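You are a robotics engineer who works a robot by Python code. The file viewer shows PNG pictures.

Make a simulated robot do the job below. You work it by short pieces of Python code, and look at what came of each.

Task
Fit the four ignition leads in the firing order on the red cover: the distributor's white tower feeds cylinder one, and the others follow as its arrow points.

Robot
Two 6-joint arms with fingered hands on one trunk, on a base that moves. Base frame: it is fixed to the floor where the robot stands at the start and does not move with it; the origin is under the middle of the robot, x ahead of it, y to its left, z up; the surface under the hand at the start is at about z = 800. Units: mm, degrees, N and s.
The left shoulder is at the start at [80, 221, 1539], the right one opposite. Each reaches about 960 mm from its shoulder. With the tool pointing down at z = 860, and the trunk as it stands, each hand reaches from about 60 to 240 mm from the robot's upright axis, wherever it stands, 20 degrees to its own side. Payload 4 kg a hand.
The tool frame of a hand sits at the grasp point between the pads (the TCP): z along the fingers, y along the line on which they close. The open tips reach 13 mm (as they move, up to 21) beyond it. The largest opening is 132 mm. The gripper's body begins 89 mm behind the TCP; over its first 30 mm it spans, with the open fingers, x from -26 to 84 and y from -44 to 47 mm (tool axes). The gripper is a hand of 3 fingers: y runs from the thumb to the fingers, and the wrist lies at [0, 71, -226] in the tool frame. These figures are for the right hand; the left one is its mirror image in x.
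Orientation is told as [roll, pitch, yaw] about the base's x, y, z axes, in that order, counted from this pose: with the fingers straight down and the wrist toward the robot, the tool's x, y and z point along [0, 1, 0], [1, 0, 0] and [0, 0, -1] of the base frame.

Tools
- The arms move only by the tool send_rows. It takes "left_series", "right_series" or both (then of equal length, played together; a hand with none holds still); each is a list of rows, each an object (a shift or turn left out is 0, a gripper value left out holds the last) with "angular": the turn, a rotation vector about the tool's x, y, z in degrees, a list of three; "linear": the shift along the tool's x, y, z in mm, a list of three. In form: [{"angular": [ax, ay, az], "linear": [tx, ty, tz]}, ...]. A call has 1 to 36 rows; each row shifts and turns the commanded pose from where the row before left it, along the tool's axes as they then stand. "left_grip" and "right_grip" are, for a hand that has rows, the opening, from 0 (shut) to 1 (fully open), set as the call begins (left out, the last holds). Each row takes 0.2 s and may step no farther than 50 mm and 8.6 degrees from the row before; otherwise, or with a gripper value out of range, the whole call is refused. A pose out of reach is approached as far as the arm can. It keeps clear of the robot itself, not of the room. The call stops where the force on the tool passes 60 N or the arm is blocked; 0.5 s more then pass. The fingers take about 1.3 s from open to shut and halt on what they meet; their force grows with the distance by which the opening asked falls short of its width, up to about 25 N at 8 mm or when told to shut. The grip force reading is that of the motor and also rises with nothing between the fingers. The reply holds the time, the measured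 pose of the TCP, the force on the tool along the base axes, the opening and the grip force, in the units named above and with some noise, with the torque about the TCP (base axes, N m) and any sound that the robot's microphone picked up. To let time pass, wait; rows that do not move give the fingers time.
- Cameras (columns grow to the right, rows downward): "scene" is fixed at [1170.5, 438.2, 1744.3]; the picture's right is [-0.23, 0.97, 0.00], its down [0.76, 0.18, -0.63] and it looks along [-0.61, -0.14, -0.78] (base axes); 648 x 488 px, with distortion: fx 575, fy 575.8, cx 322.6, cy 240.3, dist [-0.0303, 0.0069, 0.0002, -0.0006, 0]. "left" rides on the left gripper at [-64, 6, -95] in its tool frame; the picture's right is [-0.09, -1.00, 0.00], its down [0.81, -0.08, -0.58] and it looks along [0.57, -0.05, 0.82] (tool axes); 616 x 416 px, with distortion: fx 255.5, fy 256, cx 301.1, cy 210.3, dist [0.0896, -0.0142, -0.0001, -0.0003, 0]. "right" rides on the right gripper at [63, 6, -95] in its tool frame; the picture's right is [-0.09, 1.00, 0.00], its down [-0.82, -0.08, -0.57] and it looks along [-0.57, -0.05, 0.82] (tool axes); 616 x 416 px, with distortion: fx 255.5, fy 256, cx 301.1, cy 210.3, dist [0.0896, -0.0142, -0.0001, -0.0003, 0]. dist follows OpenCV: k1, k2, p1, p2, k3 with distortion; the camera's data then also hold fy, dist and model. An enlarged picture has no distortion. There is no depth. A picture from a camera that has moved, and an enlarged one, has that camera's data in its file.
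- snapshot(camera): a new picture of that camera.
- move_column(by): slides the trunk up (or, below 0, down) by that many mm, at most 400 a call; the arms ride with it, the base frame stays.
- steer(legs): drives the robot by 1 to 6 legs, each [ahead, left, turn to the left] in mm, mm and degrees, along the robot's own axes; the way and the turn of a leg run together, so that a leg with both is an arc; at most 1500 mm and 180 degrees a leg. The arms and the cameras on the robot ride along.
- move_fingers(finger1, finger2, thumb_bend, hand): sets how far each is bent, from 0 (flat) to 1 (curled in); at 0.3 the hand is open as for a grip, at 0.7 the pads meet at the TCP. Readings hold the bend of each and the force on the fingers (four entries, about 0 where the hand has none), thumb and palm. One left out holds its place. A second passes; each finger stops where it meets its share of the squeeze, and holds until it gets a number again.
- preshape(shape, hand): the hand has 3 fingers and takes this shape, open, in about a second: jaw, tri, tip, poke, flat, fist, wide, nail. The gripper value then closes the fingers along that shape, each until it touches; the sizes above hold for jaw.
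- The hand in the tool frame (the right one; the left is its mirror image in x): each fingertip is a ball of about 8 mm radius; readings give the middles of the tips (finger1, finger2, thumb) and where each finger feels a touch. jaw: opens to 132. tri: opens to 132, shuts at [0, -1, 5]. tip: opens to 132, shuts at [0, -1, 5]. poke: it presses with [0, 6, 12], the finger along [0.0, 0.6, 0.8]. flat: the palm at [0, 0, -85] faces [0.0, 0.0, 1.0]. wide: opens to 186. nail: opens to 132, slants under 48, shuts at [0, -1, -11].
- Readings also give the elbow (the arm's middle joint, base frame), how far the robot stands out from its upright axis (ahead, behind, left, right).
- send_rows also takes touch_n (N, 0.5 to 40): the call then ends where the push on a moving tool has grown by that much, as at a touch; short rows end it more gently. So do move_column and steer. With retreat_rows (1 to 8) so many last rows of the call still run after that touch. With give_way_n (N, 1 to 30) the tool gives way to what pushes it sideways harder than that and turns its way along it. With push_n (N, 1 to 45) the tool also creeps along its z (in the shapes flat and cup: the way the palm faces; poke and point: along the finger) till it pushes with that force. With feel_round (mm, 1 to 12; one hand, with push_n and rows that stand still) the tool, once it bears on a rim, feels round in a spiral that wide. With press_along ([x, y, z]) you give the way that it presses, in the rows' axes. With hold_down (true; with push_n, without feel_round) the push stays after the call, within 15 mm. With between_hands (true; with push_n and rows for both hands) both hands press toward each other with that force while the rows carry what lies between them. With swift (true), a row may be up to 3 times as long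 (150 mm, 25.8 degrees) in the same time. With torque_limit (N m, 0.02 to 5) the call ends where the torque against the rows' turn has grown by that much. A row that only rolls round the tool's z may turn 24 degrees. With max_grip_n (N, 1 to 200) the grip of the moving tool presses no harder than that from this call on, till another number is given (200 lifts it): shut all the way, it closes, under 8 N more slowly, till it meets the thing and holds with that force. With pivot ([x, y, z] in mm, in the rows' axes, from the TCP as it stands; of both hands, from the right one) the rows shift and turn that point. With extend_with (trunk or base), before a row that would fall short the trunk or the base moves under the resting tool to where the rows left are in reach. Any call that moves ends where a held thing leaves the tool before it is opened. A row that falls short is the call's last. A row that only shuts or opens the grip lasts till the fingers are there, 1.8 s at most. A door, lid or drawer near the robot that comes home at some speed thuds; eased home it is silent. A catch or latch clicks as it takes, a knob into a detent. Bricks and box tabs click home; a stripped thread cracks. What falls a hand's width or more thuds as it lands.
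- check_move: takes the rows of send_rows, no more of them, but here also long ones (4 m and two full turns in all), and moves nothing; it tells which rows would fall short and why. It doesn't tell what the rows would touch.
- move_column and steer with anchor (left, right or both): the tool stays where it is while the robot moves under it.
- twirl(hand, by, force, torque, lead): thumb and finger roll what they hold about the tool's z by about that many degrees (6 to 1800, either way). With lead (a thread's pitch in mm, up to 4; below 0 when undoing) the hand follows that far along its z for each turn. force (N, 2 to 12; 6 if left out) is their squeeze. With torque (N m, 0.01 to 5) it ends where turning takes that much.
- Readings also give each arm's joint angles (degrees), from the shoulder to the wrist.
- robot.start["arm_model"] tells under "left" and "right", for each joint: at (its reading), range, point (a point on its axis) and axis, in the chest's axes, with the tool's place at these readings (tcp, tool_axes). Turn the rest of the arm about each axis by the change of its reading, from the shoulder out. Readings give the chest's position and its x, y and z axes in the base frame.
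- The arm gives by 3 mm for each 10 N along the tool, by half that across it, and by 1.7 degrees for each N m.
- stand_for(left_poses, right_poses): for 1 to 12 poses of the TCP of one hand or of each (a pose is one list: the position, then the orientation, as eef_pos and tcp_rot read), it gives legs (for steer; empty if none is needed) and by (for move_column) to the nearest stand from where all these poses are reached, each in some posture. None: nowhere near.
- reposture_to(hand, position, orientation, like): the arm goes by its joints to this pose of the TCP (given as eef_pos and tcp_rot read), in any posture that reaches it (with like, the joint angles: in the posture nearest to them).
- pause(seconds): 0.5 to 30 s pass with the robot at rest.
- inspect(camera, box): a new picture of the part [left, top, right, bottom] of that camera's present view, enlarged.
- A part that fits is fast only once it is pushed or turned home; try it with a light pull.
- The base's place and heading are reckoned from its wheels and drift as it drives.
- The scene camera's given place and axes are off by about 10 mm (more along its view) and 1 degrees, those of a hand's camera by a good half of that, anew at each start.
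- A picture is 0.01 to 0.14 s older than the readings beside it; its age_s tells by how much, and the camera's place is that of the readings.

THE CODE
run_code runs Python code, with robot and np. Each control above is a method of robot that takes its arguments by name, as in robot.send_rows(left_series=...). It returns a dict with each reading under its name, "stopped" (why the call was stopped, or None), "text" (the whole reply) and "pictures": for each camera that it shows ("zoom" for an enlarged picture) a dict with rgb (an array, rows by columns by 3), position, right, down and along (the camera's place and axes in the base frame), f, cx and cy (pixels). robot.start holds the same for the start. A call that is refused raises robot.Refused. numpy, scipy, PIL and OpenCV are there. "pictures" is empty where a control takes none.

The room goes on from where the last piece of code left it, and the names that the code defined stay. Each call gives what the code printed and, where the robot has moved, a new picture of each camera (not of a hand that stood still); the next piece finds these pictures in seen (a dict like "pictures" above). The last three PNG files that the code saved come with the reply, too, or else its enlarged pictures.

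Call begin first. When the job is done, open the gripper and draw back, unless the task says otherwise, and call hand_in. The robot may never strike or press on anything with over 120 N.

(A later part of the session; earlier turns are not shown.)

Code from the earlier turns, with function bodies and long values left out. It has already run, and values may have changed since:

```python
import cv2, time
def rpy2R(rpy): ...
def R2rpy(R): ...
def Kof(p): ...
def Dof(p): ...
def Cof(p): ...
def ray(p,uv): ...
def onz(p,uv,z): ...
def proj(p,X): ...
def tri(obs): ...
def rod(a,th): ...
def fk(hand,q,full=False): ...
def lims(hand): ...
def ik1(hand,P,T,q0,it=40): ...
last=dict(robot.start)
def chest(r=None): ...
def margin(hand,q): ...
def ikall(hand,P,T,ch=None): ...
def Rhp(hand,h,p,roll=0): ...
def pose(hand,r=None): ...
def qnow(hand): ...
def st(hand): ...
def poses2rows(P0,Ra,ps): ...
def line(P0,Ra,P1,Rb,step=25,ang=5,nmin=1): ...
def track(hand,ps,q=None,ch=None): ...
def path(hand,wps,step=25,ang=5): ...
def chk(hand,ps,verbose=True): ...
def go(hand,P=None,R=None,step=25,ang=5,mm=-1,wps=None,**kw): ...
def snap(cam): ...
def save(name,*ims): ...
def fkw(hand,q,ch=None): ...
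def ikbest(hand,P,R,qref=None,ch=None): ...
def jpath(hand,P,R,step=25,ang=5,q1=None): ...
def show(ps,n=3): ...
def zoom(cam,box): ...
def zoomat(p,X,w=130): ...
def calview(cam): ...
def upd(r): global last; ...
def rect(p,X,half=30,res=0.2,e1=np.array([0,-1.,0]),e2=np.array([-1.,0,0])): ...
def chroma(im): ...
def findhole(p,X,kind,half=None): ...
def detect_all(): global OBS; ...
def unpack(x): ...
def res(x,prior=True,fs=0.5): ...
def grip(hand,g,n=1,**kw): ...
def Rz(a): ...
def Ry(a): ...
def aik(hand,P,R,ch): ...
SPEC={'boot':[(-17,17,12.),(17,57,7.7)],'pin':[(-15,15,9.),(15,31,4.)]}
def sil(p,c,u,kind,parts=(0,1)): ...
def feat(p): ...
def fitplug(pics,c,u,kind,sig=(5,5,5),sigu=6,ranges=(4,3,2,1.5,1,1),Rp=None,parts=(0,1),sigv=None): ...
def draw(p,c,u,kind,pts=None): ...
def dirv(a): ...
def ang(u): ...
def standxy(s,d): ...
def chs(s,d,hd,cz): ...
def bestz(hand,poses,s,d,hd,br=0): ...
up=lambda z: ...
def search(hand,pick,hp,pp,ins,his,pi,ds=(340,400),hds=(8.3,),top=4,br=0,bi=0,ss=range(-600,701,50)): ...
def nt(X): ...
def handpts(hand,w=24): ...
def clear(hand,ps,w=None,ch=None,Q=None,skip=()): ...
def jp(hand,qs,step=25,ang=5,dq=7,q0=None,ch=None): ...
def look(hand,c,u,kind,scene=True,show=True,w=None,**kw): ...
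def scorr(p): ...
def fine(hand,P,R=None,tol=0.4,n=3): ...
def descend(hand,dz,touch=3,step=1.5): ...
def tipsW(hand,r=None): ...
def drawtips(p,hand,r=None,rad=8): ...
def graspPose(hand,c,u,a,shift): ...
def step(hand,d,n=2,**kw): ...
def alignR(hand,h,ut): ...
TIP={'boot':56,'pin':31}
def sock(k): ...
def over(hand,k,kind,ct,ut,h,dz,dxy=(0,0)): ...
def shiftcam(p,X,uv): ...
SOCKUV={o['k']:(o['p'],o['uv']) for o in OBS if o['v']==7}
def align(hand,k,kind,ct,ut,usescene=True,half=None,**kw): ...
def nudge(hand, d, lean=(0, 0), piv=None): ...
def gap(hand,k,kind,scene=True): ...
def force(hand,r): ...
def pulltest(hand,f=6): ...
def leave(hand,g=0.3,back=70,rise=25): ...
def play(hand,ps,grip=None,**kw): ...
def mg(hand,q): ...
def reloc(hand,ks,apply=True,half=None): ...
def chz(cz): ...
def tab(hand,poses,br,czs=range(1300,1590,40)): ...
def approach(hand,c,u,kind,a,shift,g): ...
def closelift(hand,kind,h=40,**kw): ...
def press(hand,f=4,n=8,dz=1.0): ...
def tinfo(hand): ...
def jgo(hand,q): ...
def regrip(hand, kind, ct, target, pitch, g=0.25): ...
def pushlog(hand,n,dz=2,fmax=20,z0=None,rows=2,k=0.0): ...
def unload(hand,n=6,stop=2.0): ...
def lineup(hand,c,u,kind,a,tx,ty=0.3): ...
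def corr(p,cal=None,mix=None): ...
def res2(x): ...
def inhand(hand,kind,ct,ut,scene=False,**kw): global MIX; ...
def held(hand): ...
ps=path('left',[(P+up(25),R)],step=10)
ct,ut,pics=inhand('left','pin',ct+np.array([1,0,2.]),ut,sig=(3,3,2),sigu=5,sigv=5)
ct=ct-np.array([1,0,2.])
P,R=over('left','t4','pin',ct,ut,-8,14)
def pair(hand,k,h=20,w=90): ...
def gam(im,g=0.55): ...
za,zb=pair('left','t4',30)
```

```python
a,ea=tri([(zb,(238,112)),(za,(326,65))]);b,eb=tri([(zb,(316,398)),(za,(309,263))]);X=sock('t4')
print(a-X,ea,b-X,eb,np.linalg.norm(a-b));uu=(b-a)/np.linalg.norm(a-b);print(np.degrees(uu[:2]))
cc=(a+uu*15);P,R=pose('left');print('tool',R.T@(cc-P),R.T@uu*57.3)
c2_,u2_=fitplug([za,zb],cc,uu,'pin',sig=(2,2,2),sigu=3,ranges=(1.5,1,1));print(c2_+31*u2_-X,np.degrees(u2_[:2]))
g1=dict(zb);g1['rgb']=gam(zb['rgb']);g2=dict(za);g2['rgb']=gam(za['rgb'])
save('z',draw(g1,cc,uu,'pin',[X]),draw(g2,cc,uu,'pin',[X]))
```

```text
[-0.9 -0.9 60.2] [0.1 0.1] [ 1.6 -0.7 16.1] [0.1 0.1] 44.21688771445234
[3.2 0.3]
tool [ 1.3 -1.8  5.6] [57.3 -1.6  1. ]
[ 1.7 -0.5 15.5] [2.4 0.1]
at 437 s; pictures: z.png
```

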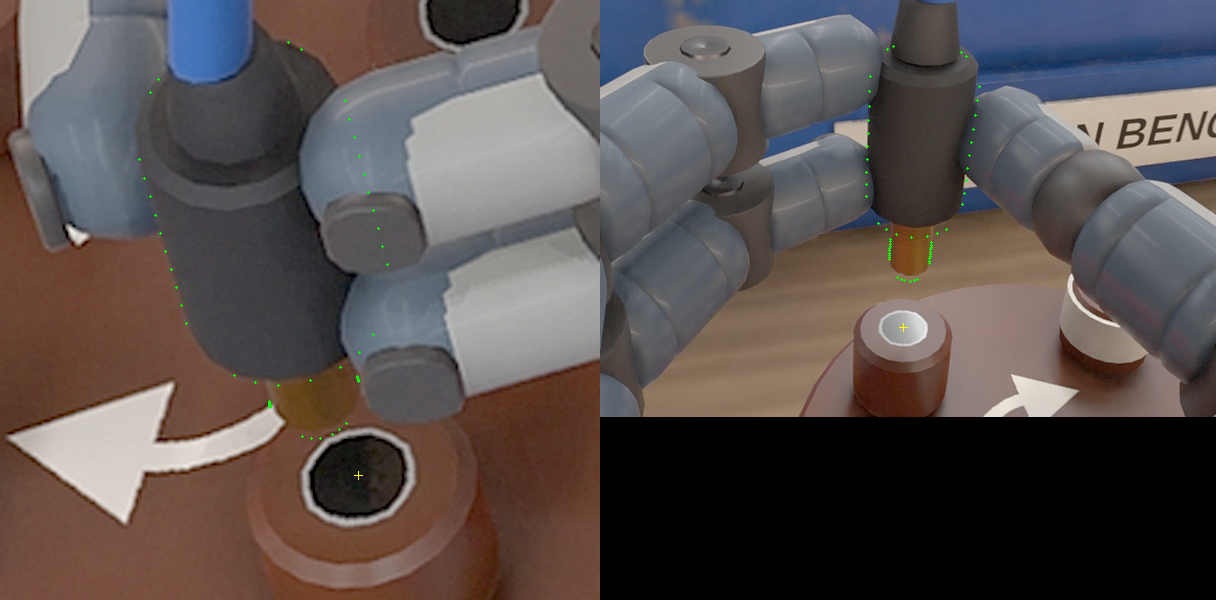

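```python
SPEC['pin']=[(-14,14,8.8),(14,30,4.)];TIP['pin']=30
ct=np.array([0.4,-1.8,5.6]);ut=np.array([1,-0.028,0.012]);ut/=np.linalg.norm(ut)
nudge('left',[-1.6,0.6,-12],(2.7,0.2),ct+ut*30);st('left')
z0=pose('left')[0][2]-4
r=pushlog('left',9,1.5,6,z0);tinfo('left')
za,zb=pair('left','t4',16);save('z',gam(zb['rgb']),gam(za['rgb']))
```

```text
left P [760.9 147.8 975.5] rpy [-89.6  -1.7  81.6] F [-0.6, -0.4, 0.0] w 13.1 ff 8.1 q [-12.1  16.6  72.5  88.8 -36.2  -0.7] t 438.0
-2.8 [761.9 147.8] [-0.2  0.2 -0.5] [4.  3.7 7.8] 13.1
-0.6 [761.4 147.7] [-0.4 -0.2 -0.3] [4.  3.7 7.8] 13.1
0.4 [761.8 147.7] [ 0.2  0.5 -0.5] [4.  3.7 7.8] 13.1
1.2 [761.1 149.4] [-0.2 -0.3  0.7] [3.9 3.5 7.9] 13.1
2.5 [761.2 149.2] [ 0.6 -0.7  1. ] [4.5 2.9 8.1] 13.0
3.9 [760.7 149.2] [ 0.5 -0.5  2.5] [4.3 3.  8.1] 13.0
5.5 [761.5 148.8] [ 0.1 -0.7  4.4] [4.4 3.2 8. ] 13.0
6.0 [761.6 148.7] [ 0.4 -0.6  5.4] [4.1 3.3 7.8] 13.0
8.2 [761.8 148.6] [ 0.4 -0.8  3.7] [4.2 3.4 7.8] 13.0
 w 13.0 tips [[-12.2, 13.9, 4.6], [12.0, 13.5, 4.6], [0.0, -15.7, 4.1]] touch [[-12.0, 8.7, 5.5], [11.5, 7.6, 5.5], [-0.3, -9.1, 4.9]] ff [4.2 3.4 7.8] F [-0.5, -1.0, 3.1]
hole score 0.34 [-0.9  6.5  0. ]
at 444 s; pictures: scene, left, z.png
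```

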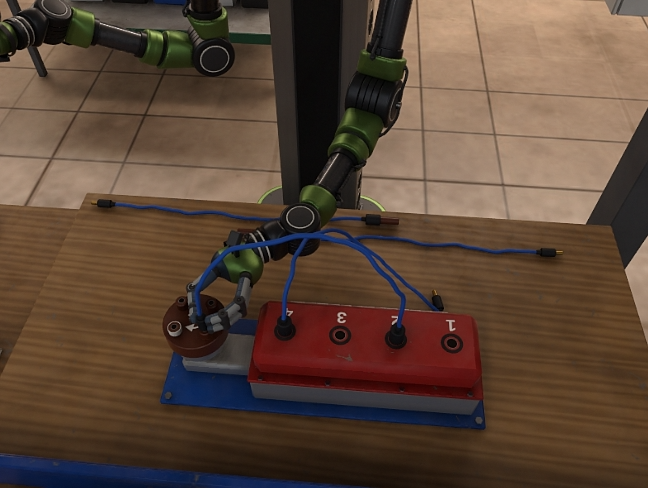

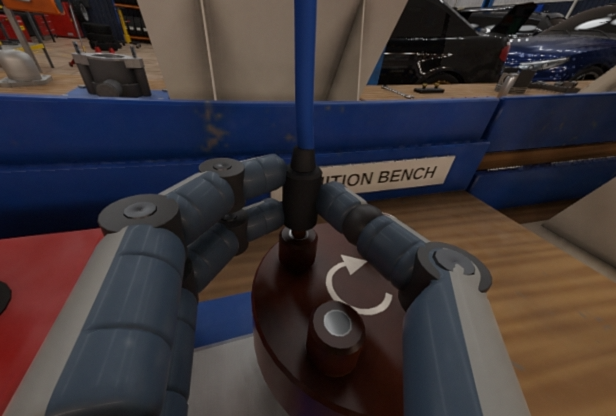

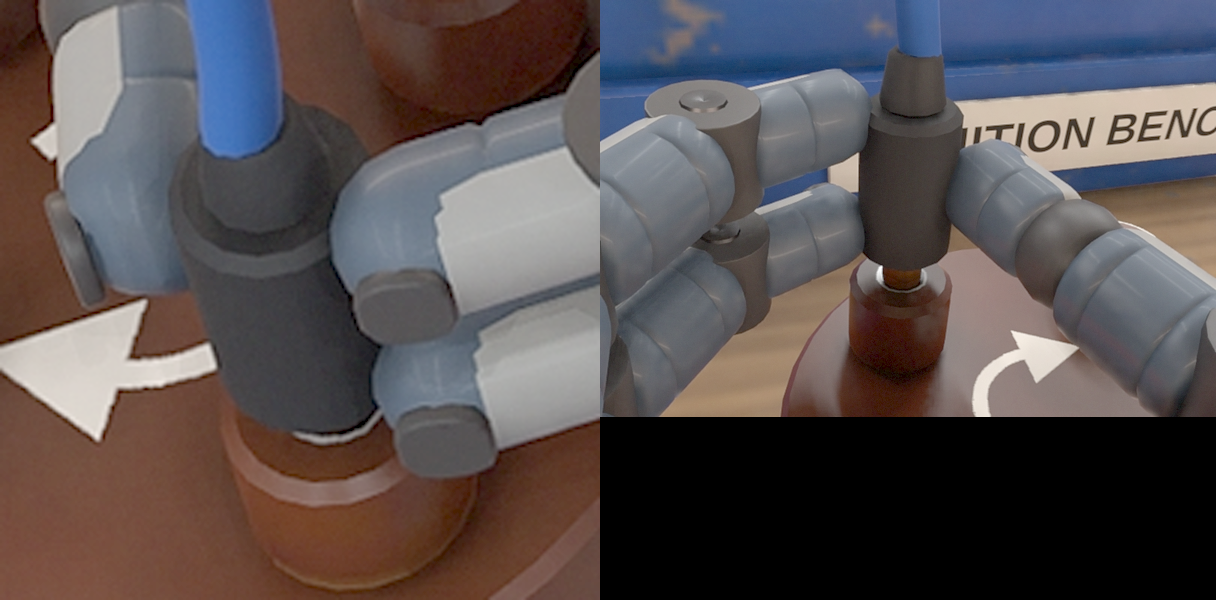

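```python
grip('left',0,3,max_grip_n=16);tinfo('left')
r=pushlog('left',14,1.5,16,z0);tinfo('left')
za,zb=pair('left','t4',16);save('z',gam(zb['rgb']),gam(za['rgb']))
```

```text
w 12.0 tips [[-11.8, 12.9, 4.6], [12.0, 13.5, 4.6], [0.7, -15.5, 3.7]] touch [[-11.6, 8.4, 4.8], [11.2, 7.3, 5.4], [-0.5, -9.0, 4.5]] ff [ 7.8  6.8 15. ] F [0.5, -1.3, 4.0]
9.6 [761.4 148.2] [ 0.7 -1.2  4.4] [ 7.9  6.3 15.4] 12.0
9.9 [761.3 148.4] [ 0.8 -1.7  5.1] [ 7.9  6.2 15.8] 12.0
9.9 [760.5 148.1] [ 0.5 -0.8  7.1] [ 7.7  6.6 15.5] 12.0
10.9 [761.7 149. ] [-0.  -1.   9.5] [ 7.7  6.9 15.3] 12.0
11.4 [761.6 149.1] [ 0.4 -1.3 10.8] [ 7.8  6.6 15.6] 12.0
12.7 [760.4 147. ] [-0.4 -0.8 12.5] [ 7.7  6.9 15.5] 12.0
13.0 [760.4 147.2] [-0.6 -1.2 14.4] [ 7.8  6.7 15.8] 12.0
11.7 [762.5 147.7] [-1.  -0.7 15.5] [ 7.7  6.9 15.9] 11.9
  >> heard: snap
16.1 [761.2 148.2] [-1.3 -0.1 12.8] [ 7.6  7.8 15.1] 11.9
16.4 [760.9 148.4] [-1.3 -1.  14.5] [ 7.6  8.2 16.2] 11.6
16.6 [760.9 148.2] [-2.   0.6 17.4] [ 7.8  8.6 15.5] 11.6
 w 11.6 tips [[-11.8, 12.9, 4.6], [11.4, 11.5, 4.3], [0.7, -15.5, 3.7]] touch [[-12.1, 7.7, 5.2], [12.3, 6.7, 5.1], [0.4, -9.7, 3.8]] ff [ 7.8  8.6 15.5] F [-2.8, 0.8, 18.4]
hole score 0.42 [-3.7  0.3  0. ]
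at 453 s; pictures: scene, left, z.png
```

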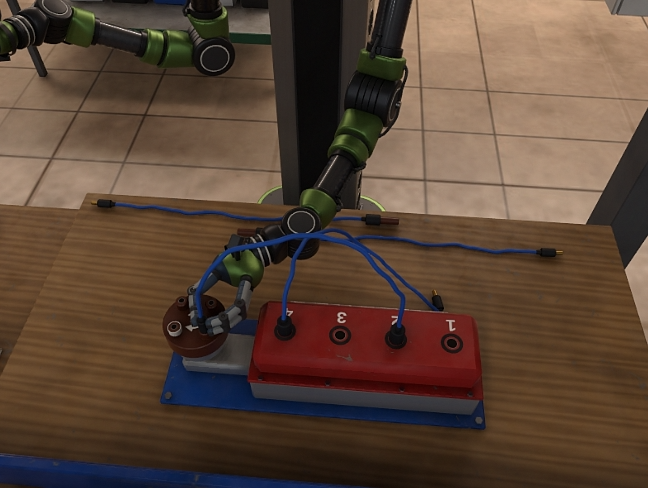

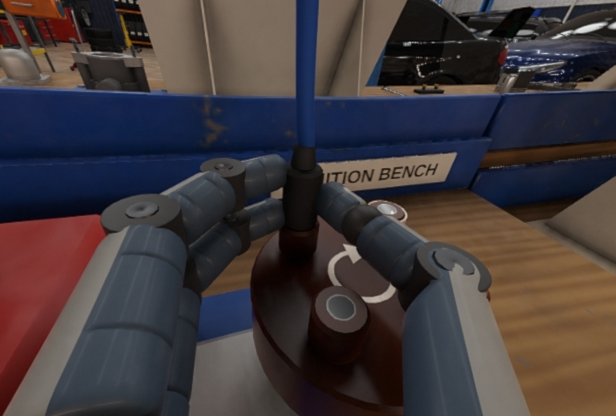

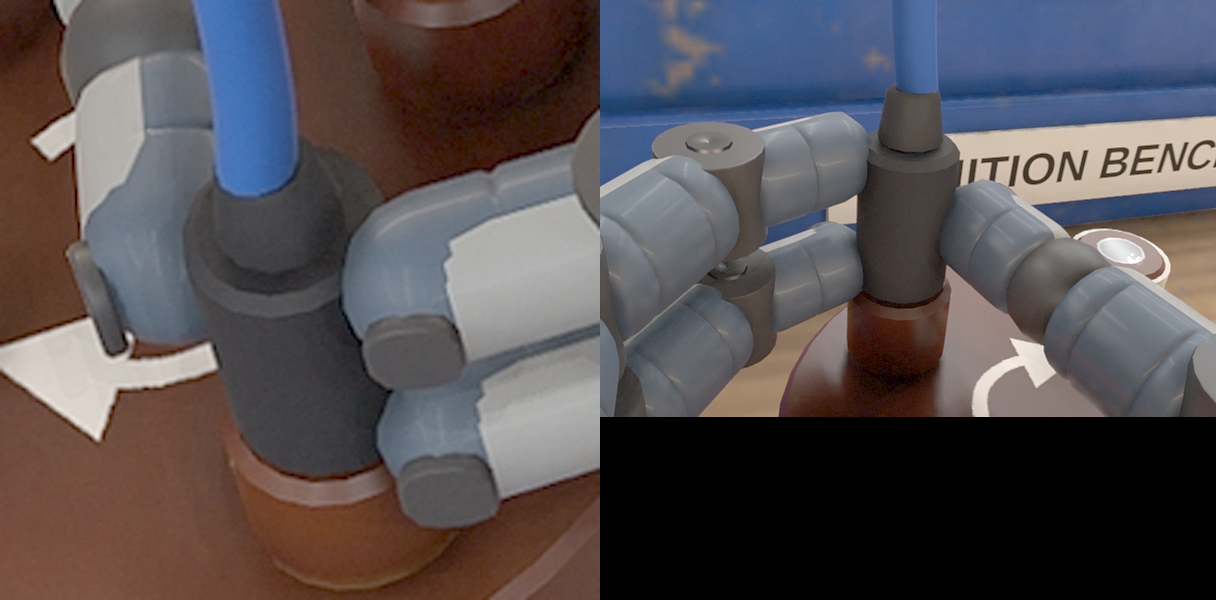

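```python
unload('left');grip('left',0.22,1,max_grip_n=200);P,R=pose('left');b=-dirv(ang(R[:,2])[0])
go('left',wps=[(P+up(12)+b*4,R),(P+up(18)+b*30,R),(P+up(25)+b*70,R)],step=6);st('left')
za,zb=pair('left','t4',16);save('z',gam(zb['rgb']),gam(za['rgb']))
```

```text
unloaded [ 0.2  0.7 -1.3] [761.1, 148.5, 956.5]
left P [692.8 157.3 980.6] rpy [-89.5  -1.7  81.6] F [-0.4, 0.2, -0.2] w 28.0 ff 0.1 q [-12.8   5.4  88.2  82.5 -35.9   7.1] t 462.2
hole score 0.44 [-3.5  0.5  0. ]
at 462 s; pictures: scene, left, z.png
```

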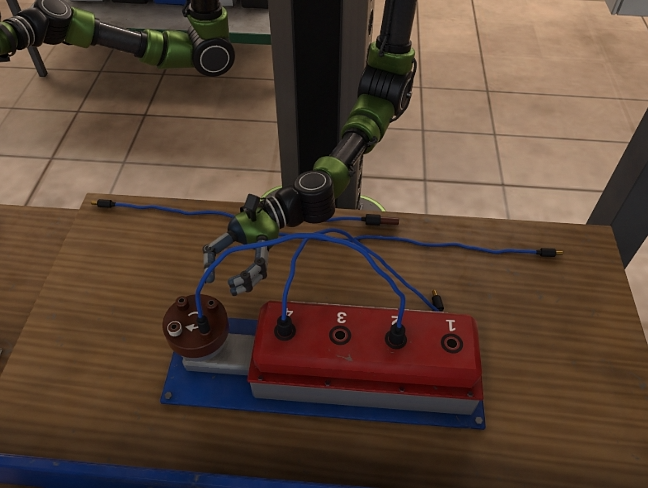

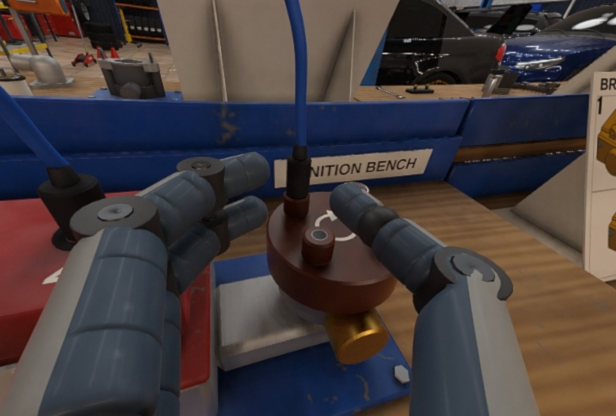

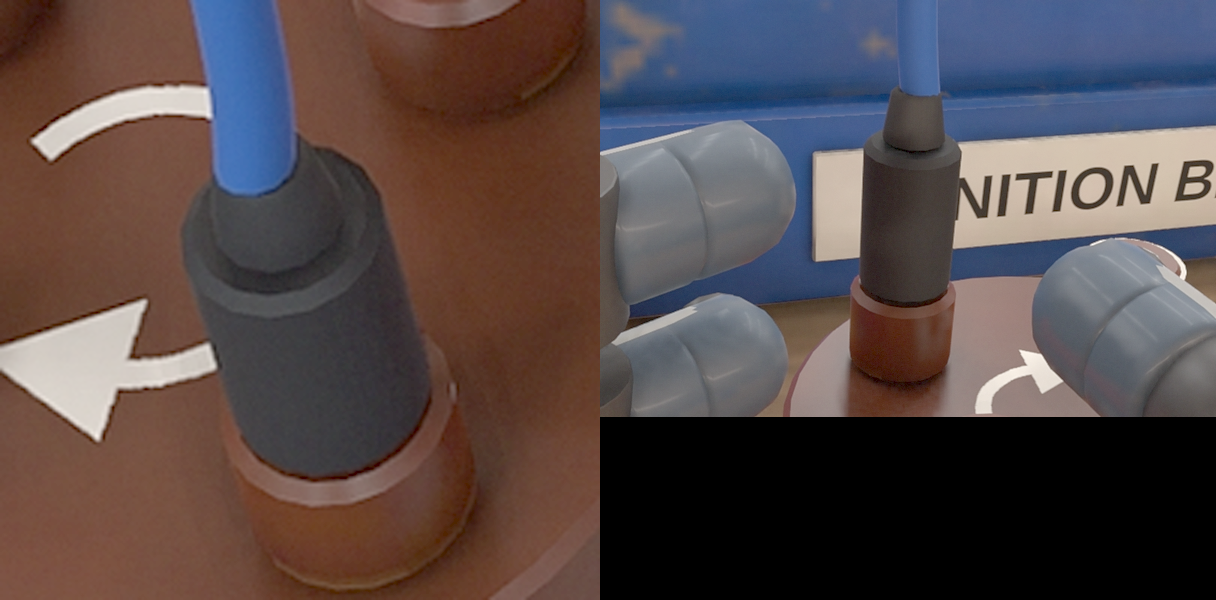

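```python
P,R=pose('left')
ps=path('left',[([600,160,1000],Rhp('left',0,5)),([540,200,1060],Rhp('left',10,15))],step=15);chk('left',ps);print(clear('left',ps));play('left',ps,grip=0.22)
upd(robot.move_column(by=100))
upd(robot.steer(legs=[[-32,195,0]]));print(last['robot x, y, heading']);grip('left',1.0,1);st('left')
VA=corr(snap('left'));SA=scorr(snap('scene'));SZ=scorr(zoom('scene',[160,190,480,400]));save('z',SZ)
```

```text
margin min 17 end 17 maxdq 10 qend [-26. -14. 130.   7. -39.  93.]
{'table': (134, 0, 15), 'cover': (35, 0, 5), 'dist': (26, 0, 4), 'wall': (247, 0, 4), 'stand': (392, 0, 10), 'post': (534, 13, 16)}
[-43.2, 327.6, -0.2]
left P [ 508.   394.5 1160.2] rpy [-75.4   0.  100.2] F [0.7, 0.5, -0.5] w 131.6 ff 0.1 q [-27.3 -14.  130.8   5.4 -37.9  94.5] t 470.7
at 471 s; pictures: scene, right, left, z.png
```

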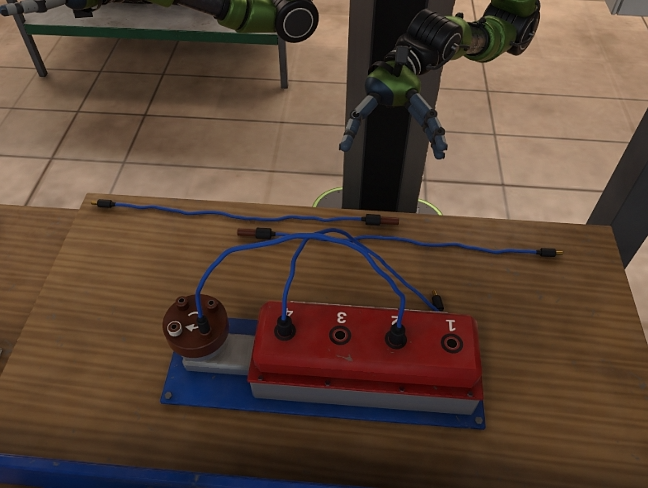

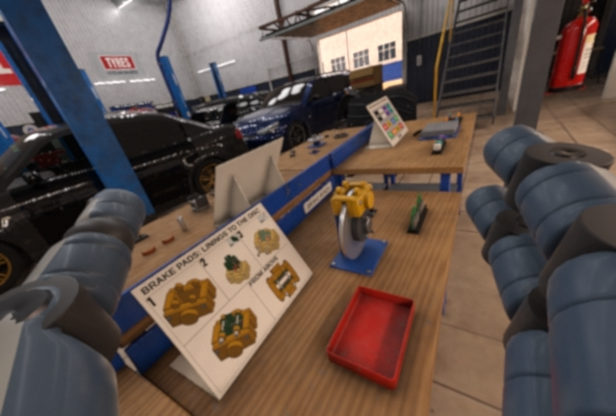

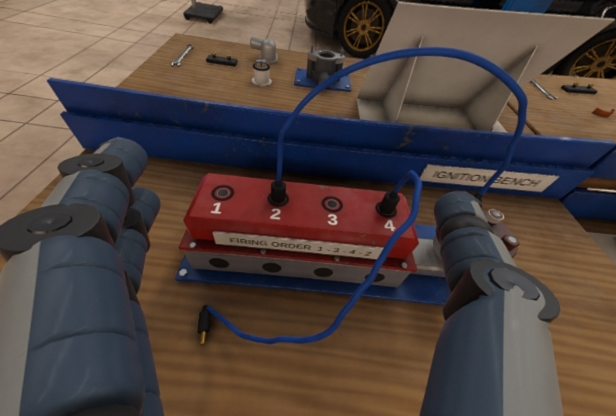

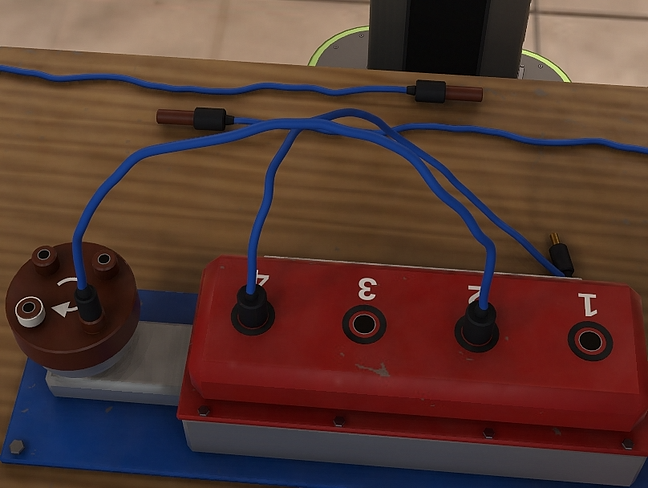

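```python
def dense(pl,n=200):
    pl=np.array(pl,float);s=np.r_[0,np.cumsum(np.linalg.norm(np.diff(pl,axis=0),axis=1))];t=np.linspace(0,s[-1],n)
    return np.stack([np.interp(t,s,pl[:,i]) for i in range(pl.shape[1])],1)
def curve3(pa,la,pb,lb,n=70):
    A=[ray(pa,q) for q in dense(la,n)];B=[ray(pb,q) for q in dense(lb,n)];oa,ob=A[0][0],B[0][0]
    da=np.array([a[1] for a in A]);db=np.array([b[1] for b in B]);N=np.cross(da[:,None],db[None]);Dm=np.abs(N@(ob-oa))/np.linalg.norm(N,axis=2)
    acc=np.full((n,n),1e9);acc[0,0]=Dm[0,0];bp={}
    for i in range(n):
        for j in range(n):
            if i+j==0:continue
            o=[(acc[a,b]+pen,(a,b)) for a,b,pen in((i-1,j-1,0),(i-1,j,1),(i,j-1,1)) if a>=0 and b>=0];m=min(o);acc[i,j]=m[0]+Dm[i,j];bp[i,j]=m[1]
    ij=(n-1,n-1);out=[];la,lb=dense(la,n),dense(lb,n)
    while True:
        out.append(tri([(pa,la[ij[0]]),(pb,lb[ij[1]])])[0])
        if ij==(0,0):break
        ij=bp[ij]
    return dense(out[::-1],40)
reloc('left',['c1','c3'])
cC=curve3(VA,[(280,180),(281,135),(296,110),(345,73),(395,54),(440,51),(480,62),(520,90),(523,115),(509,155),(484,195)],SZ,[(484,305),(490,258),(470,222),(435,185),(410,152),(360,134),(305,123),(245,132),(190,143),(135,156),(100,195),(78,240),(83,285)])
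cD=curve3(VA,[(396,188),(412,174),(417,185),(413,220),(387,245),(375,275),(330,332),(300,340),(250,337),(207,308)],SZ,[(251,288),(254,235),(269,195),(273,165),(297,130),(345,113),(380,122),(440,170),(490,215),(560,272)])
print(cC[::3].round());print(cD[::3].round())
CAB={'C':cC,'D':cD}
def cabclear(hand,ps,w=None,ch=None):
    w=last[hand+'_grip_width'] if w is None else w;H=handpts(hand,w);best={};ch=ch or chest()
    for i,(P,R) in enumerate(ps):
        X=P+H[:,:3]@R.T;rad=H[:,3];q=aik(hand,P,R,ch)
        if q:
            pts=fk(hand,q[0],True)[2];e=ch[0]+ch[1]@pts[2];wr=X[-1];X=np.vstack([X,e,(e+wr)/2,(e+3*wr)/4]);rad=np.r_[rad,70,55,55]
        for n,cv in CAB.items():
            d=np.linalg.norm(X[:,None]-cv[None],axis=2).min(1)-rad-4
            if d.min()<best.get(n,(1e9,))[0]:best[n]=(round(d.min()),i,int(d.argmin()))
    return best
def allclear(hand,ps,**kw):
    c={**clear(hand,ps,**kw),**cabclear(hand,ps,**kw)};print({k:v for k,v in c.items() if v[0]<90})
ch=chest();print(ch[0])
qm=aik('left',[450,160,1080],Rhp('left',90,70),ch)[1];print(qm)
q0=qnow('left');qs=np.array([-45,-8,100,110,0,0.])
for w in([qm],[qs,qm]):
    ps=jp('left',w);show(ps);allclear('left',ps,w=50)
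```

```text
c1 [-2.7  1.5  0. ] 0.92
c3 [-1.7  1.1  0. ] 0.91
rot -0.26
shift at sockets [ 1.3 -2.1  0. ]
[[ 712.  451.  977.]
 [ 711.  450. 1020.]
 [ 723.  448. 1060.]
 [ 717.  428. 1096.]
 [ 714.  399. 1128.]
 [ 710.  364. 1153.]
 [ 716.  323. 1165.]
 [ 728.  282. 1162.]
 [ 737.  242. 1150.]
 [ 743.  205. 1132.]
 [ 757.  179. 1103.]
 [ 764.  161. 1064.]
 [ 766.  150. 1023.]
 [ 765.  144.  981.]]
[[ 741.  274.  983.]
 [ 723.  273. 1019.]
 [ 693.  279. 1045.]
 [ 651.  277. 1040.]
 [ 612.  293. 1035.]
 [ 583.  308. 1015.]
 [ 557.  320.  986.]
 [ 534.  335.  954.]
 [ 524.  357.  920.]
 [ 522.  386.  889.]
 [ 524.  417.  860.]
 [ 530.  450.  836.]
 [ 543.  485.  820.]
 [ 559.  522.  811.]]
[ -38.5  328.3 1470.1]
[-53.5  35.5  78.2 137.1  97.5  34. ]
[[ 516.  374. 1173.   10.    1.   -2.]
 [ 536.  322. 1214.   10.   -0.   -1.]
 [ 553.  293. 1253.   10.   -0.    0.]
 [ 573.  284. 1277.   10.    0.    1.]
 [ 594.  284. 1274.   10.    1.   -0.]
 [ 609.  281. 1244.    9.    2.   -2.]
 [ 609.  267. 1200.    8.    3.   -4.]
 [ 590.  244. 1153.    7.    3.   -7.]
 [ 553.  214. 1113.    5.    3.   -8.]
 [ 505.  185. 1088.    2.    3.   -9.]
 [ 452.  161. 1079.    0.    3.   -9.]
 [ 452.  161. 1079.    0.    3.   -9.]]
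{}
[[ 508.  369. 1157.   10.    1.   -2.]
 [ 501.  298. 1149.   10.   -1.   -2.]
 [ 493.  253. 1141.   10.   -2.   -1.]
 [ 490.  232. 1119.   10.   -2.   -1.]
 [ 488.  223. 1075.   10.   -2.   -1.]
 [ 498.  223. 1044.   10.   -1.   -2.]
 [ 528.  228. 1039.    9.    1.   -4.]
 [ 543.  228. 1035.    8.    2.   -5.]
 [ 542.  222. 1032.    7.    3.   -7.]
 [ 527.  209. 1035.    5.    4.   -8.]
 [ 499.  189. 1048.    3.    4.   -9.]
 [ 458.  165. 1075.    0.    3.   -9.]
 [ 452.  161. 1079.    0.    3.   -9.]]
{'D': (54, 21, 0)}
at 471 s; pictures: reloc.png
```

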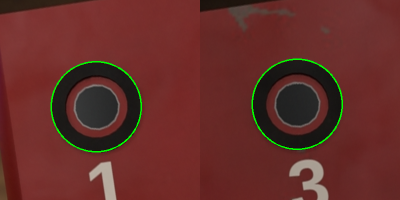

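```python
def flip(hand,qs,**kw):
    try: play(hand,jp(hand,qs),**kw)
    except Exception as e:
        print('rows failed:',e);st(hand)
        if abs(qnow(hand)[4])<15: jgo(hand,qs[-1])
        else: raise
flip('left',[qm],grip=0.38);st('left')
ps=path('left',[([448,145,950],Rhp('left',98,88)),([449,140,875],Rhp('left',100,94))]);chk('left',ps);allclear('left',ps);play('left',ps);upd(robot.pause(seconds=0.5))
ZAX={'boot':811.5,'pin':809.}
c,u=approach('left',[449,138,811],dirv(-80),'boot',4,1.0,0.29)
```

```text
left P [ 452.3  161.6 1078.2] rpy [-20.3   0.4 180. ] F [0.2, 0.3, 0.6] w 50.8 ff 0.0 q [-53.9  34.9  79.6 136.6  98.2  33.8] t 477.6
margin min 18 end 19 maxdq 4 qend [-50.  23.  66. 145.  68.  69.]
{'table': (67, 9, 0)}
far [450.4 140.1 810.1] (np.float64(-80.70471129643158), np.float64(0.4966904854659201))
near [450.8 138.5 810. ] (np.float64(-80.86267542950182), np.float64(1.2778835753345088))
STOPPED: stopped in row 10 (left hand): the force on the tool changed by as much as was asked; the commanded pose now lies on the row's line, as far along as the tool got
  >> stopped in row 10 (left hand): the force on the tool changed by as much as was asked; the commanded pose now lies on the row's line, as far along as the tool got
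left P [448.9 141.4 815.8] rpy [   3.9    0.  -170.8] F [-0.7, -0.4, -0.2] w 38.0 ff 0.0 q [-50.2  25.6  52.8 141.9  58.7  75.8] t 486.7
[ 0.   0.2 -0.1] [0.1, 0.0, 0.0, 0.1, 0.1, 0.0] [[-12.3, 8.2, 5.0], [12.2, 6.8, 5.4], [0.2, -9.2, 3.9]]
plug [450.1 139.1 810.1] in tool [ 2.1 -0.8  5.8] [57.2 -0.   2.5]
at 487 s; pictures: scene, left, look.png
```

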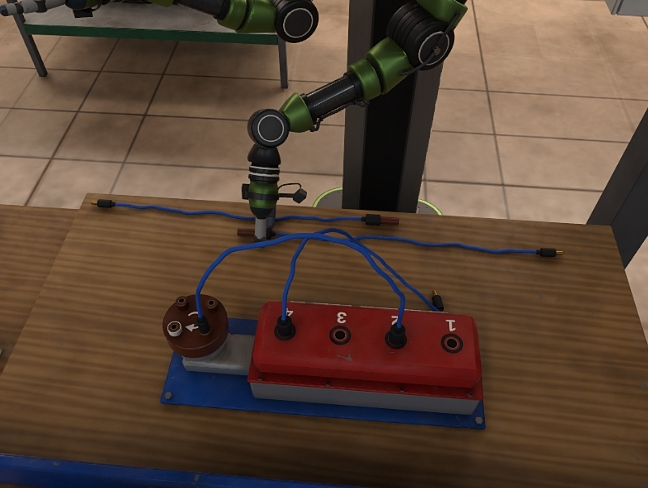

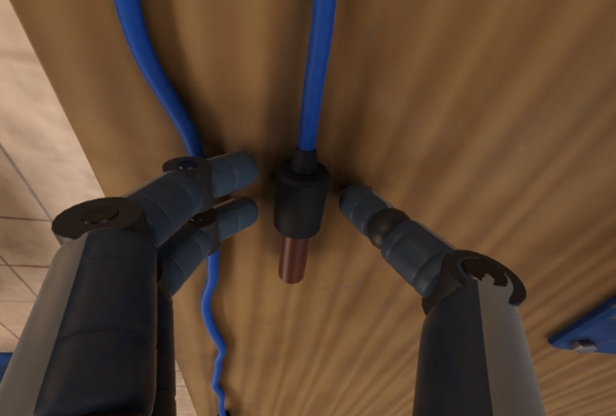

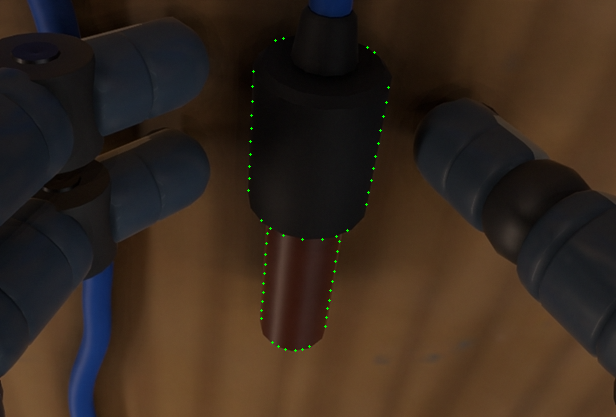

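```python
press('left',4)
grip('left',0.0,1,max_grip_n=13);grip('left',0.0,3);tinfo('left')
step('left',[0,0,4],1);step('left',[0,0,5],3);tinfo('left');held('left')
ct,ut,pics=inhand('left','boot',np.array([1.5,0,5.]),np.array([1,0,0.05]),sig=(4,4,4),sigu=4)
P,R=pose('left');play('left',line(P,R,P+up(30),R,5));held('left')
ps=path('left',[([440,160,930],Rhp('left',100,80)),([430,220,1020],Rhp('left',88,50))],step=13,ang=3.5);chk('left',ps);allclear('left',ps);play('left',ps);tinfo('left');held('left')
ct,ut,pics=inhand('left','boot',ct,ut,sig=(4,4,4),sigu=4)
ch=chest()
q1=aik('left',[440,340,1080],Rhp('left',62,22),ch)[1];q2=aik('left',[580,560,1090],Rhp('left',5,4),ch)[0];print(q1,q2)
ps=jp('left',[q1,q2]);show(ps,2);allclear('left',ps)
```

```text
press [-1.2  0.8  4.4] [450.4, 140.5, 815.3] [5.2, 0.0, 0.1, 0.0, 0.0, 0.0]
 w 20.6 tips [[-11.7, 15.6, 4.4], [11.5, 16.8, 5.1], [-0.3, -18.4, 3.1]] touch [[-12.5, 12.1, 6.2], [12.2, 11.0, 2.8], [0.4, -11.7, 2.8]] ff [ 8.8  5.6 12.3] F [-0.5, -0.9, 3.4]
 w 20.7 tips [[-11.7, 15.6, 4.4], [11.5, 16.8, 5.1], [-0.3, -18.4, 3.1]] touch [[-11.2, 11.2, 2.5], [11.7, 11.5, 3.3], [0.5, -11.5, 2.4]] ff [ 6.4  5.6 12.6] F [0.0, 0.0, -0.7]
inhand [ 0.5 -0.   3.6] tilt z,y [ 3.  -0.3]
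margin min 18 end 18 maxdq 3 qend [-56.  30.  70. 125.  97.  30.]
{'table': (56, 0, 0)}
 w 21.3 tips [[-11.7, 15.6, 4.4], [11.1, 16.7, 3.2], [-0.4, -19.2, 2.9]] touch [[-11.5, 9.4, 2.4], [10.9, 10.1, 1.2], [1.0, -13.2, 3.2]] ff [ 5.4  6.2 11.9] F [-0.7, -0.5, 0.5]
inhand [ 0.6 -0.7  3.9] tilt z,y [-0.6 -1.1]
[-55.7   8.2  97.9 110.1  81.2  -5.1] [ 11.9  -9.6 107.7  78.8 -48.2  16. ]
[[ 434.  239. 1020.    1.    7.   -7.]
 [ 440.  271. 1030.    2.    7.   -6.]
 [ 443.  303. 1048.    3.    8.   -5.]
 [ 442.  332. 1072.    4.    8.   -4.]
 [ 465.  352. 1086.    5.    8.   -4.]
 [ 509.  377. 1099.    6.    8.   -3.]
 [ 548.  404. 1115.    7.    7.   -2.]
 [ 583.  435. 1133.    7.    7.   -1.]
 [ 606.  463. 1146.    8.    6.   -0.]
 [ 618.  488. 1153.    9.    5.    0.]
 [ 621.  510. 1150.    9.    4.    1.]
 [ 615.  529. 1137.   10.    3.    1.]
 [ 599.  546. 1114.   10.    2.    0.]
 [ 580.  559. 1091.   10.    1.   -1.]
 [ 580.  559. 1091.   10.    1.   -1.]]
{}
at 498 s; pictures: scene, left, look.png
```

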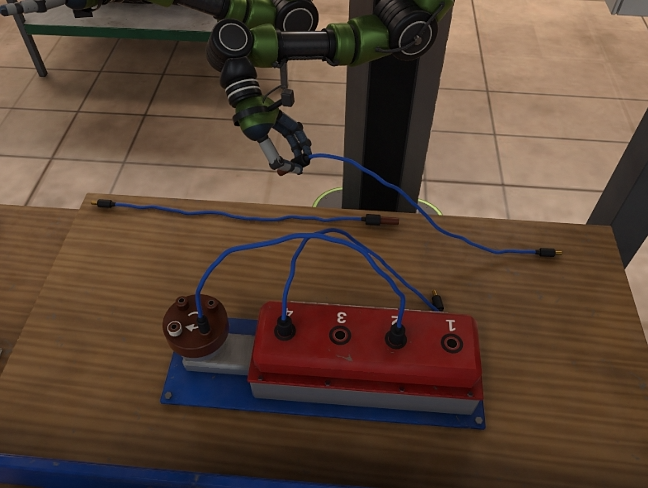

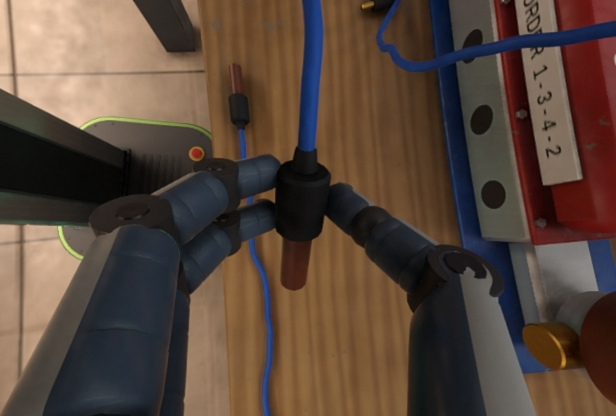

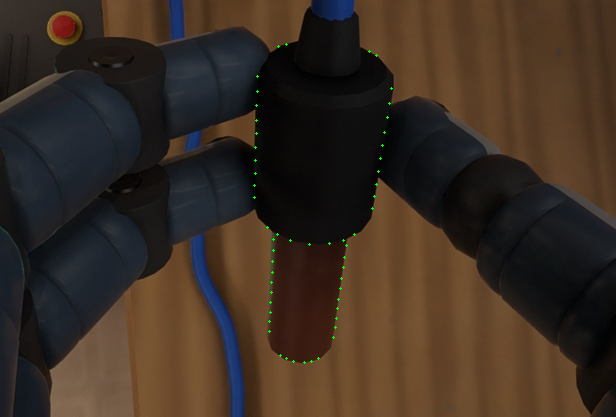

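```python
flip('left',[q1,q2]);st('left');tinfo('left');held('left')
ct,ut,pics=inhand('left','boot',ct,ut,sig=(4,4,4),sigu=6)
P,R=over('left','c1','boot',ct,ut,3,24);print(P)
ps=path('left',[(P+up(35),R),(P,R)],step=15);chk('left',ps);allclear('left',ps);play('left',ps);upd(robot.pause(seconds=0.5));st('left');held('left')
ct,ut,pics=inhand('left','boot',ct,ut,sig=(4,4,4),sigu=6)
off,u2=align('left','c1','boot',ct,ut)
```

```text
left P [ 583.   556.1 1091.6] rpy [-86.3   0.1  94.3] F [-0.1, -0.1, 0.4] w 20.8 ff 13.8 q [ 11.2  -9.8 108.3  78.5 -48.1  16.4] t 504.0
 w 20.8 tips [[-11.7, 14.9, 3.7], [11.9, 16.1, 5.4], [-0.2, -18.5, 3.8]] touch [[-11.1, 11.2, 3.2], [12.4, 9.6, 3.4], [0.5, -12.7, 3.0]] ff [ 7.2  4.3 12. ] F [-0.1, -0.1, 0.4]
inhand [ 0.5 -1.   3.6] tilt z,y [ 3.7 -0.7]
[ 694.1  540.8 1016.7]
margin min 42 end 71 maxdq 4 qend [  7.   9.  75.  91. -44.  -3.]
{'cover': (60, 10, 4), 'C': (54, 10, 9)}
left P [ 693.9  544.6 1015.3] rpy [-86.4  -1.   93.3] F [0.2, 0.5, -0.7] w 20.8 ff 12.6 q [  7.1   7.8  76.8  90.8 -43.5  -2.7] t 508.0
inhand [ 0.5 -1.   3.6] tilt z,y [ 2.  -0.5]
hole seen at [0.7 1.7 0. ] score 0.75 cam shift [-0.5 -1.7 -0.3]
 hand only: tip [-1.3  1.6 22.1] lean [-1.8  0.4]
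 both: tip [-0.2  1.5 24. ] lean [3.1 0.1]
at 508 s; pictures: scene, left, look.png, align.png
```

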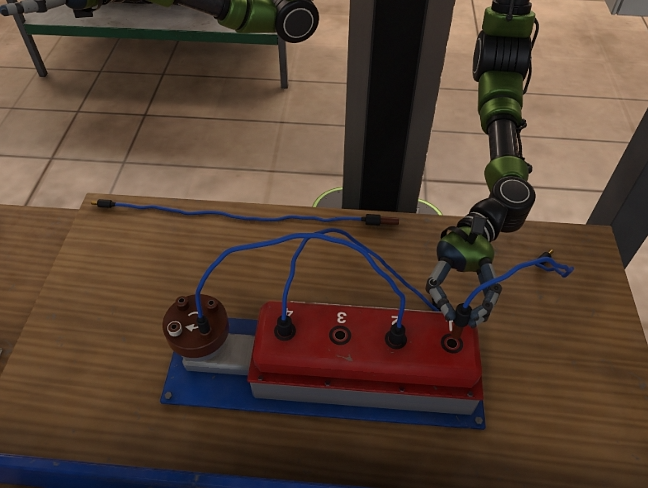

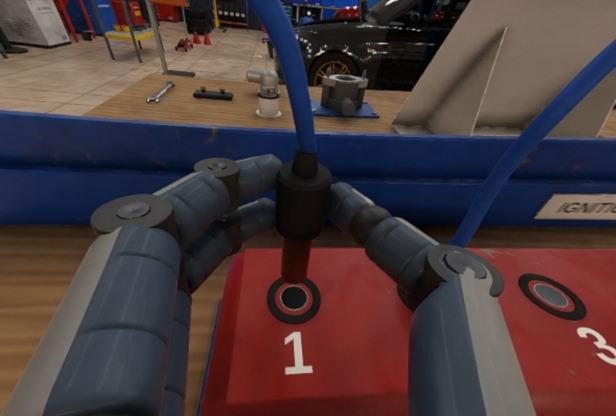

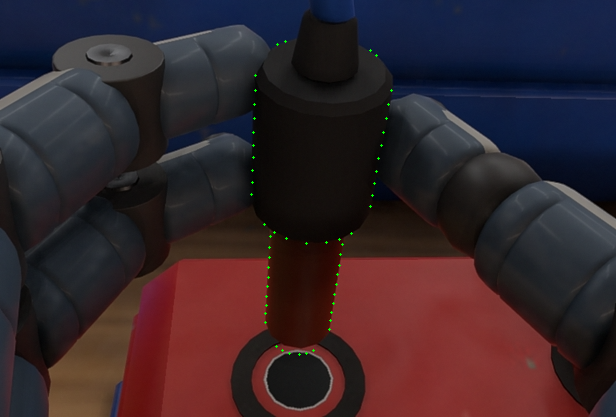

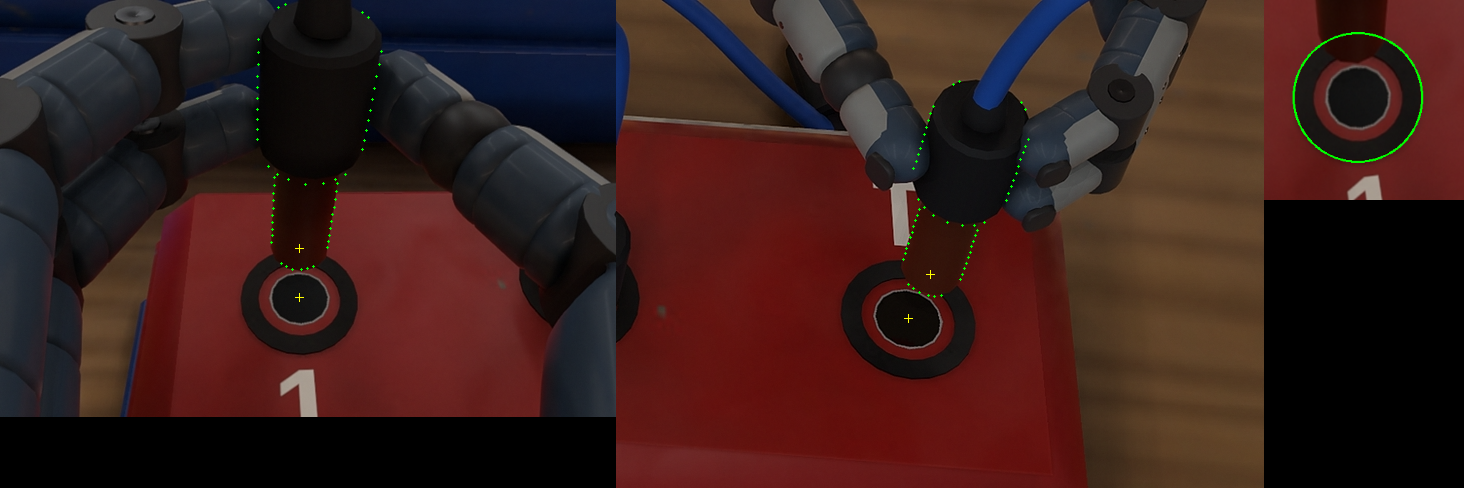

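```python
nudge('left',[0.2,-1.5,-18],(2.8,0.1),ct+ut*56);st('left')
z0=pose('left')[0][2]-6
r=descend('left',28,touch=7,step=2);st('left');d=z0-pose('left')[0][2];print('depth',d)
def pushto(hand,z0,depth,fmax=22,dz=2.5,n=14):
    for i in range(n):
        r=pushlog(hand,1,dz,fmax,z0);F=force(hand,r)
        if z0-pose(hand)[0][2]>depth or np.linalg.norm(F)>fmax or np.linalg.norm(F[:2])>8:break
if d>15:
    grip('left',0,3,max_grip_n=20);tinfo('left');pushto('left',z0,30);tinfo('left')
p=corr(snap('left'));s=scorr(snap('scene'));save('z',zoomat(p,sock('c1')+up(25),260),zoomat(s,sock('c1')+up(25),108))
```

```text
left P [697.2 541.7 996.3] rpy [-83.4  -0.8  93.3] F [-0.3, 0.2, -1.1] w 20.8 ff 12.7 q [  6.8   8.6  74.4  89.5 -43.2  -0.9] t 509.3
left P [695.7 542.3 970.5] rpy [-83.7  -0.9  93.3] F [0.6, 0.0, 3.2] w 20.8 ff 13.1 q [  6.8  10.   67.9  95.  -43.5  -8.5] t 512.9
depth 19.799999999999955
 w 20.1 tips [[-11.7, 14.9, 3.7], [11.9, 16.1, 5.4], [-0.8, -19.6, 3.8]] touch [[-10.9, 9.9, 2.2], [12.8, 10.1, 2.7], [0.0, -12.6, 2.5]] ff [ 9.8  7.9 18. ] F [0.6, 0.8, 2.4]
20.8 [695.5 541.2] [0.9 0.9 4.9] [ 9.9  8.5 17.9] 20.1
21.5 [695.4 541.2] [0.7 0.6 7. ] [10.1  8.5 18. ] 20.1
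22.6 [697.9 541.9] [-0.   1.2  9.6] [10.   9.  18.1] 20.2
24.0 [697.6 541.3] [-0.5  1.3 12.6] [ 9.4  9.2 18.2] 20.1
25.0 [697.  542.1] [-0.5  0.9 15.5] [ 9.3  8.9 18.3] 20.1
28.8 [696.6 541.6] [-0.5  0.8 12.8] [ 9.4  8.8 18.5] 20.1
30.4 [697.8 543.4] [ 0.   0.5 11.8] [ 9.4  8.8 18.5] 20.1
 w 20.1 tips [[-11.7, 14.9, 3.7], [11.9, 16.1, 5.4], [-0.5, -18.9, 2.7]] touch [[-11.0, 10.9, 2.2], [12.4, 9.9, 3.2], [-0.7, -13.1, 2.6]] ff [ 9.4  8.8 18.5] F [0.0, 0.3, 12.8]
at 519 s; pictures: scene, left, z.png
```

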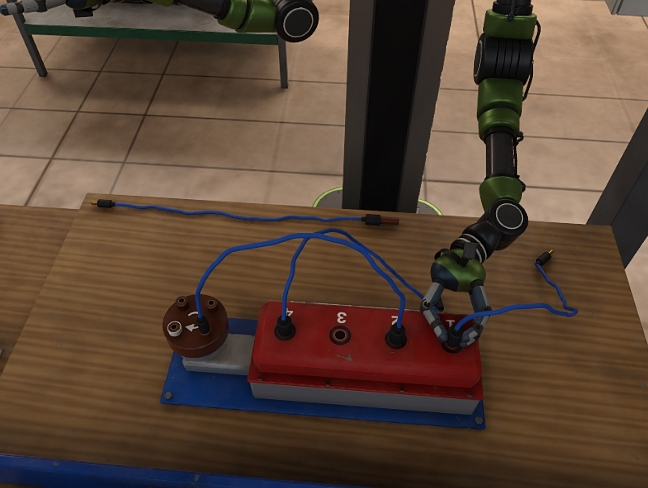

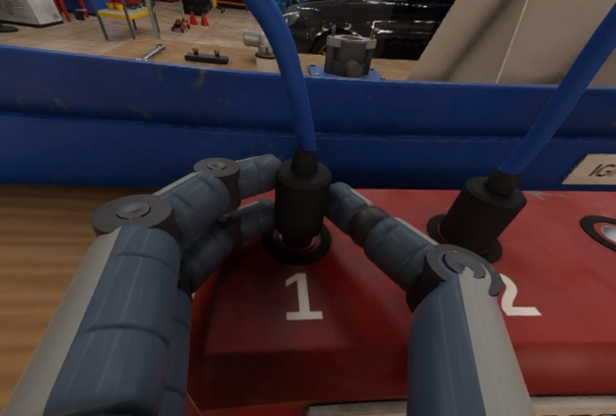

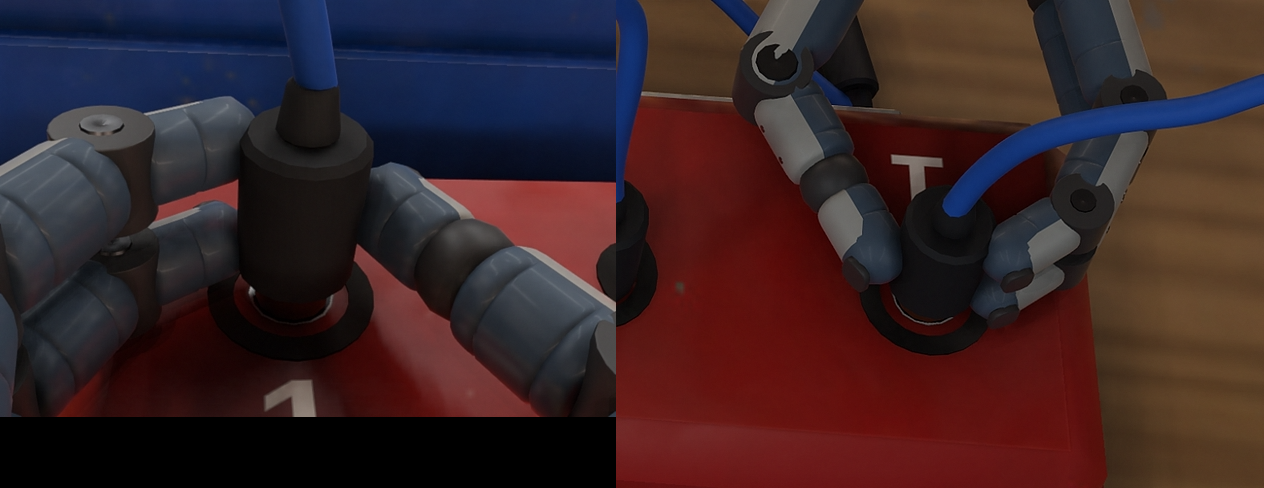

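```python
unload('left');grip('left',0.25,1);step('left',[-1.2,0,7],2);grip('left',0,1,max_grip_n=22);grip('left',0,3);tinfo('left')
z1=pose('left')[0][2]
r=pushlog('left',14,2.5,22,z1);tinfo('left')
g=gap('left','c1','boot')
if g<1.2:
    unload('left');leave('left');gap('left','c1','boot')
```

```text
unloaded [ 1.2  1.2 -0. ] [696.2, 542.4, 960.2]
 w 20.1 tips [[-12.3, 16.3, 4.9], [12.5, 17.4, 4.4], [-0.5, -16.9, 3.1]] touch [[-9.6, 12.0, 3.9], [11.9, 11.2, 4.2], [0.0, -11.7, 4.7]] ff [ 9.1 10.5 19. ] F [0.7, 0.3, 0.6]
0.3 [695.9 540.2] [0.6 0.8 4.4] [10.  10.6 19.9] 20.2
0.5 [696.2 540.1] [-1.   1.4  7.1] [10.5 11.  19.7] 20.2
2.6 [696.1 541.7] [-0.1  1.2 11.5] [10.4 11.4 19. ] 20.3
4.0 [695.9 541.7] [-0.5  0.5 13.2] [10.3 11.5 19.1] 19.9
5.4 [696.6 541.8] [-0.4  1.7 13.7] [10.6 12.2 18. ] 19.8
7.3 [695.8 540.8] [-0.7  0.6 15.8] [11.4 12.4 18.4] 19.8
  >> heard: snap
9.5 [695.6 540.6] [-1.   1.1 16.5] [11.3 12.3 18.5] 19.9
9.7 [695.5 540.5] [-1.1  0.9 19.1] [12.8 11.4 18.3] 19.8
9.9 [695.5 540.5] [-1.2  1.4 24. ] [16.3 11.5 18.2] 19.8
 w 19.8 tips [[-12.1, 12.0, 2.6], [12.5, 17.4, 4.4], [-0.5, -16.9, 3.1]] touch [[-10.4, 11.8, 3.2], [10.3, 12.1, 4.7], [-0.1, -10.4, 3.7]] ff [16.3 11.5 18.2] F [-1.4, 1.0, 25.9]
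gap by scene -0.3
unloaded [-0.8 -1.1  0.1] [697.4, 541.2, 958.9]
gap by scene 0.1
at 541 s; pictures: scene, left, gap.png
```

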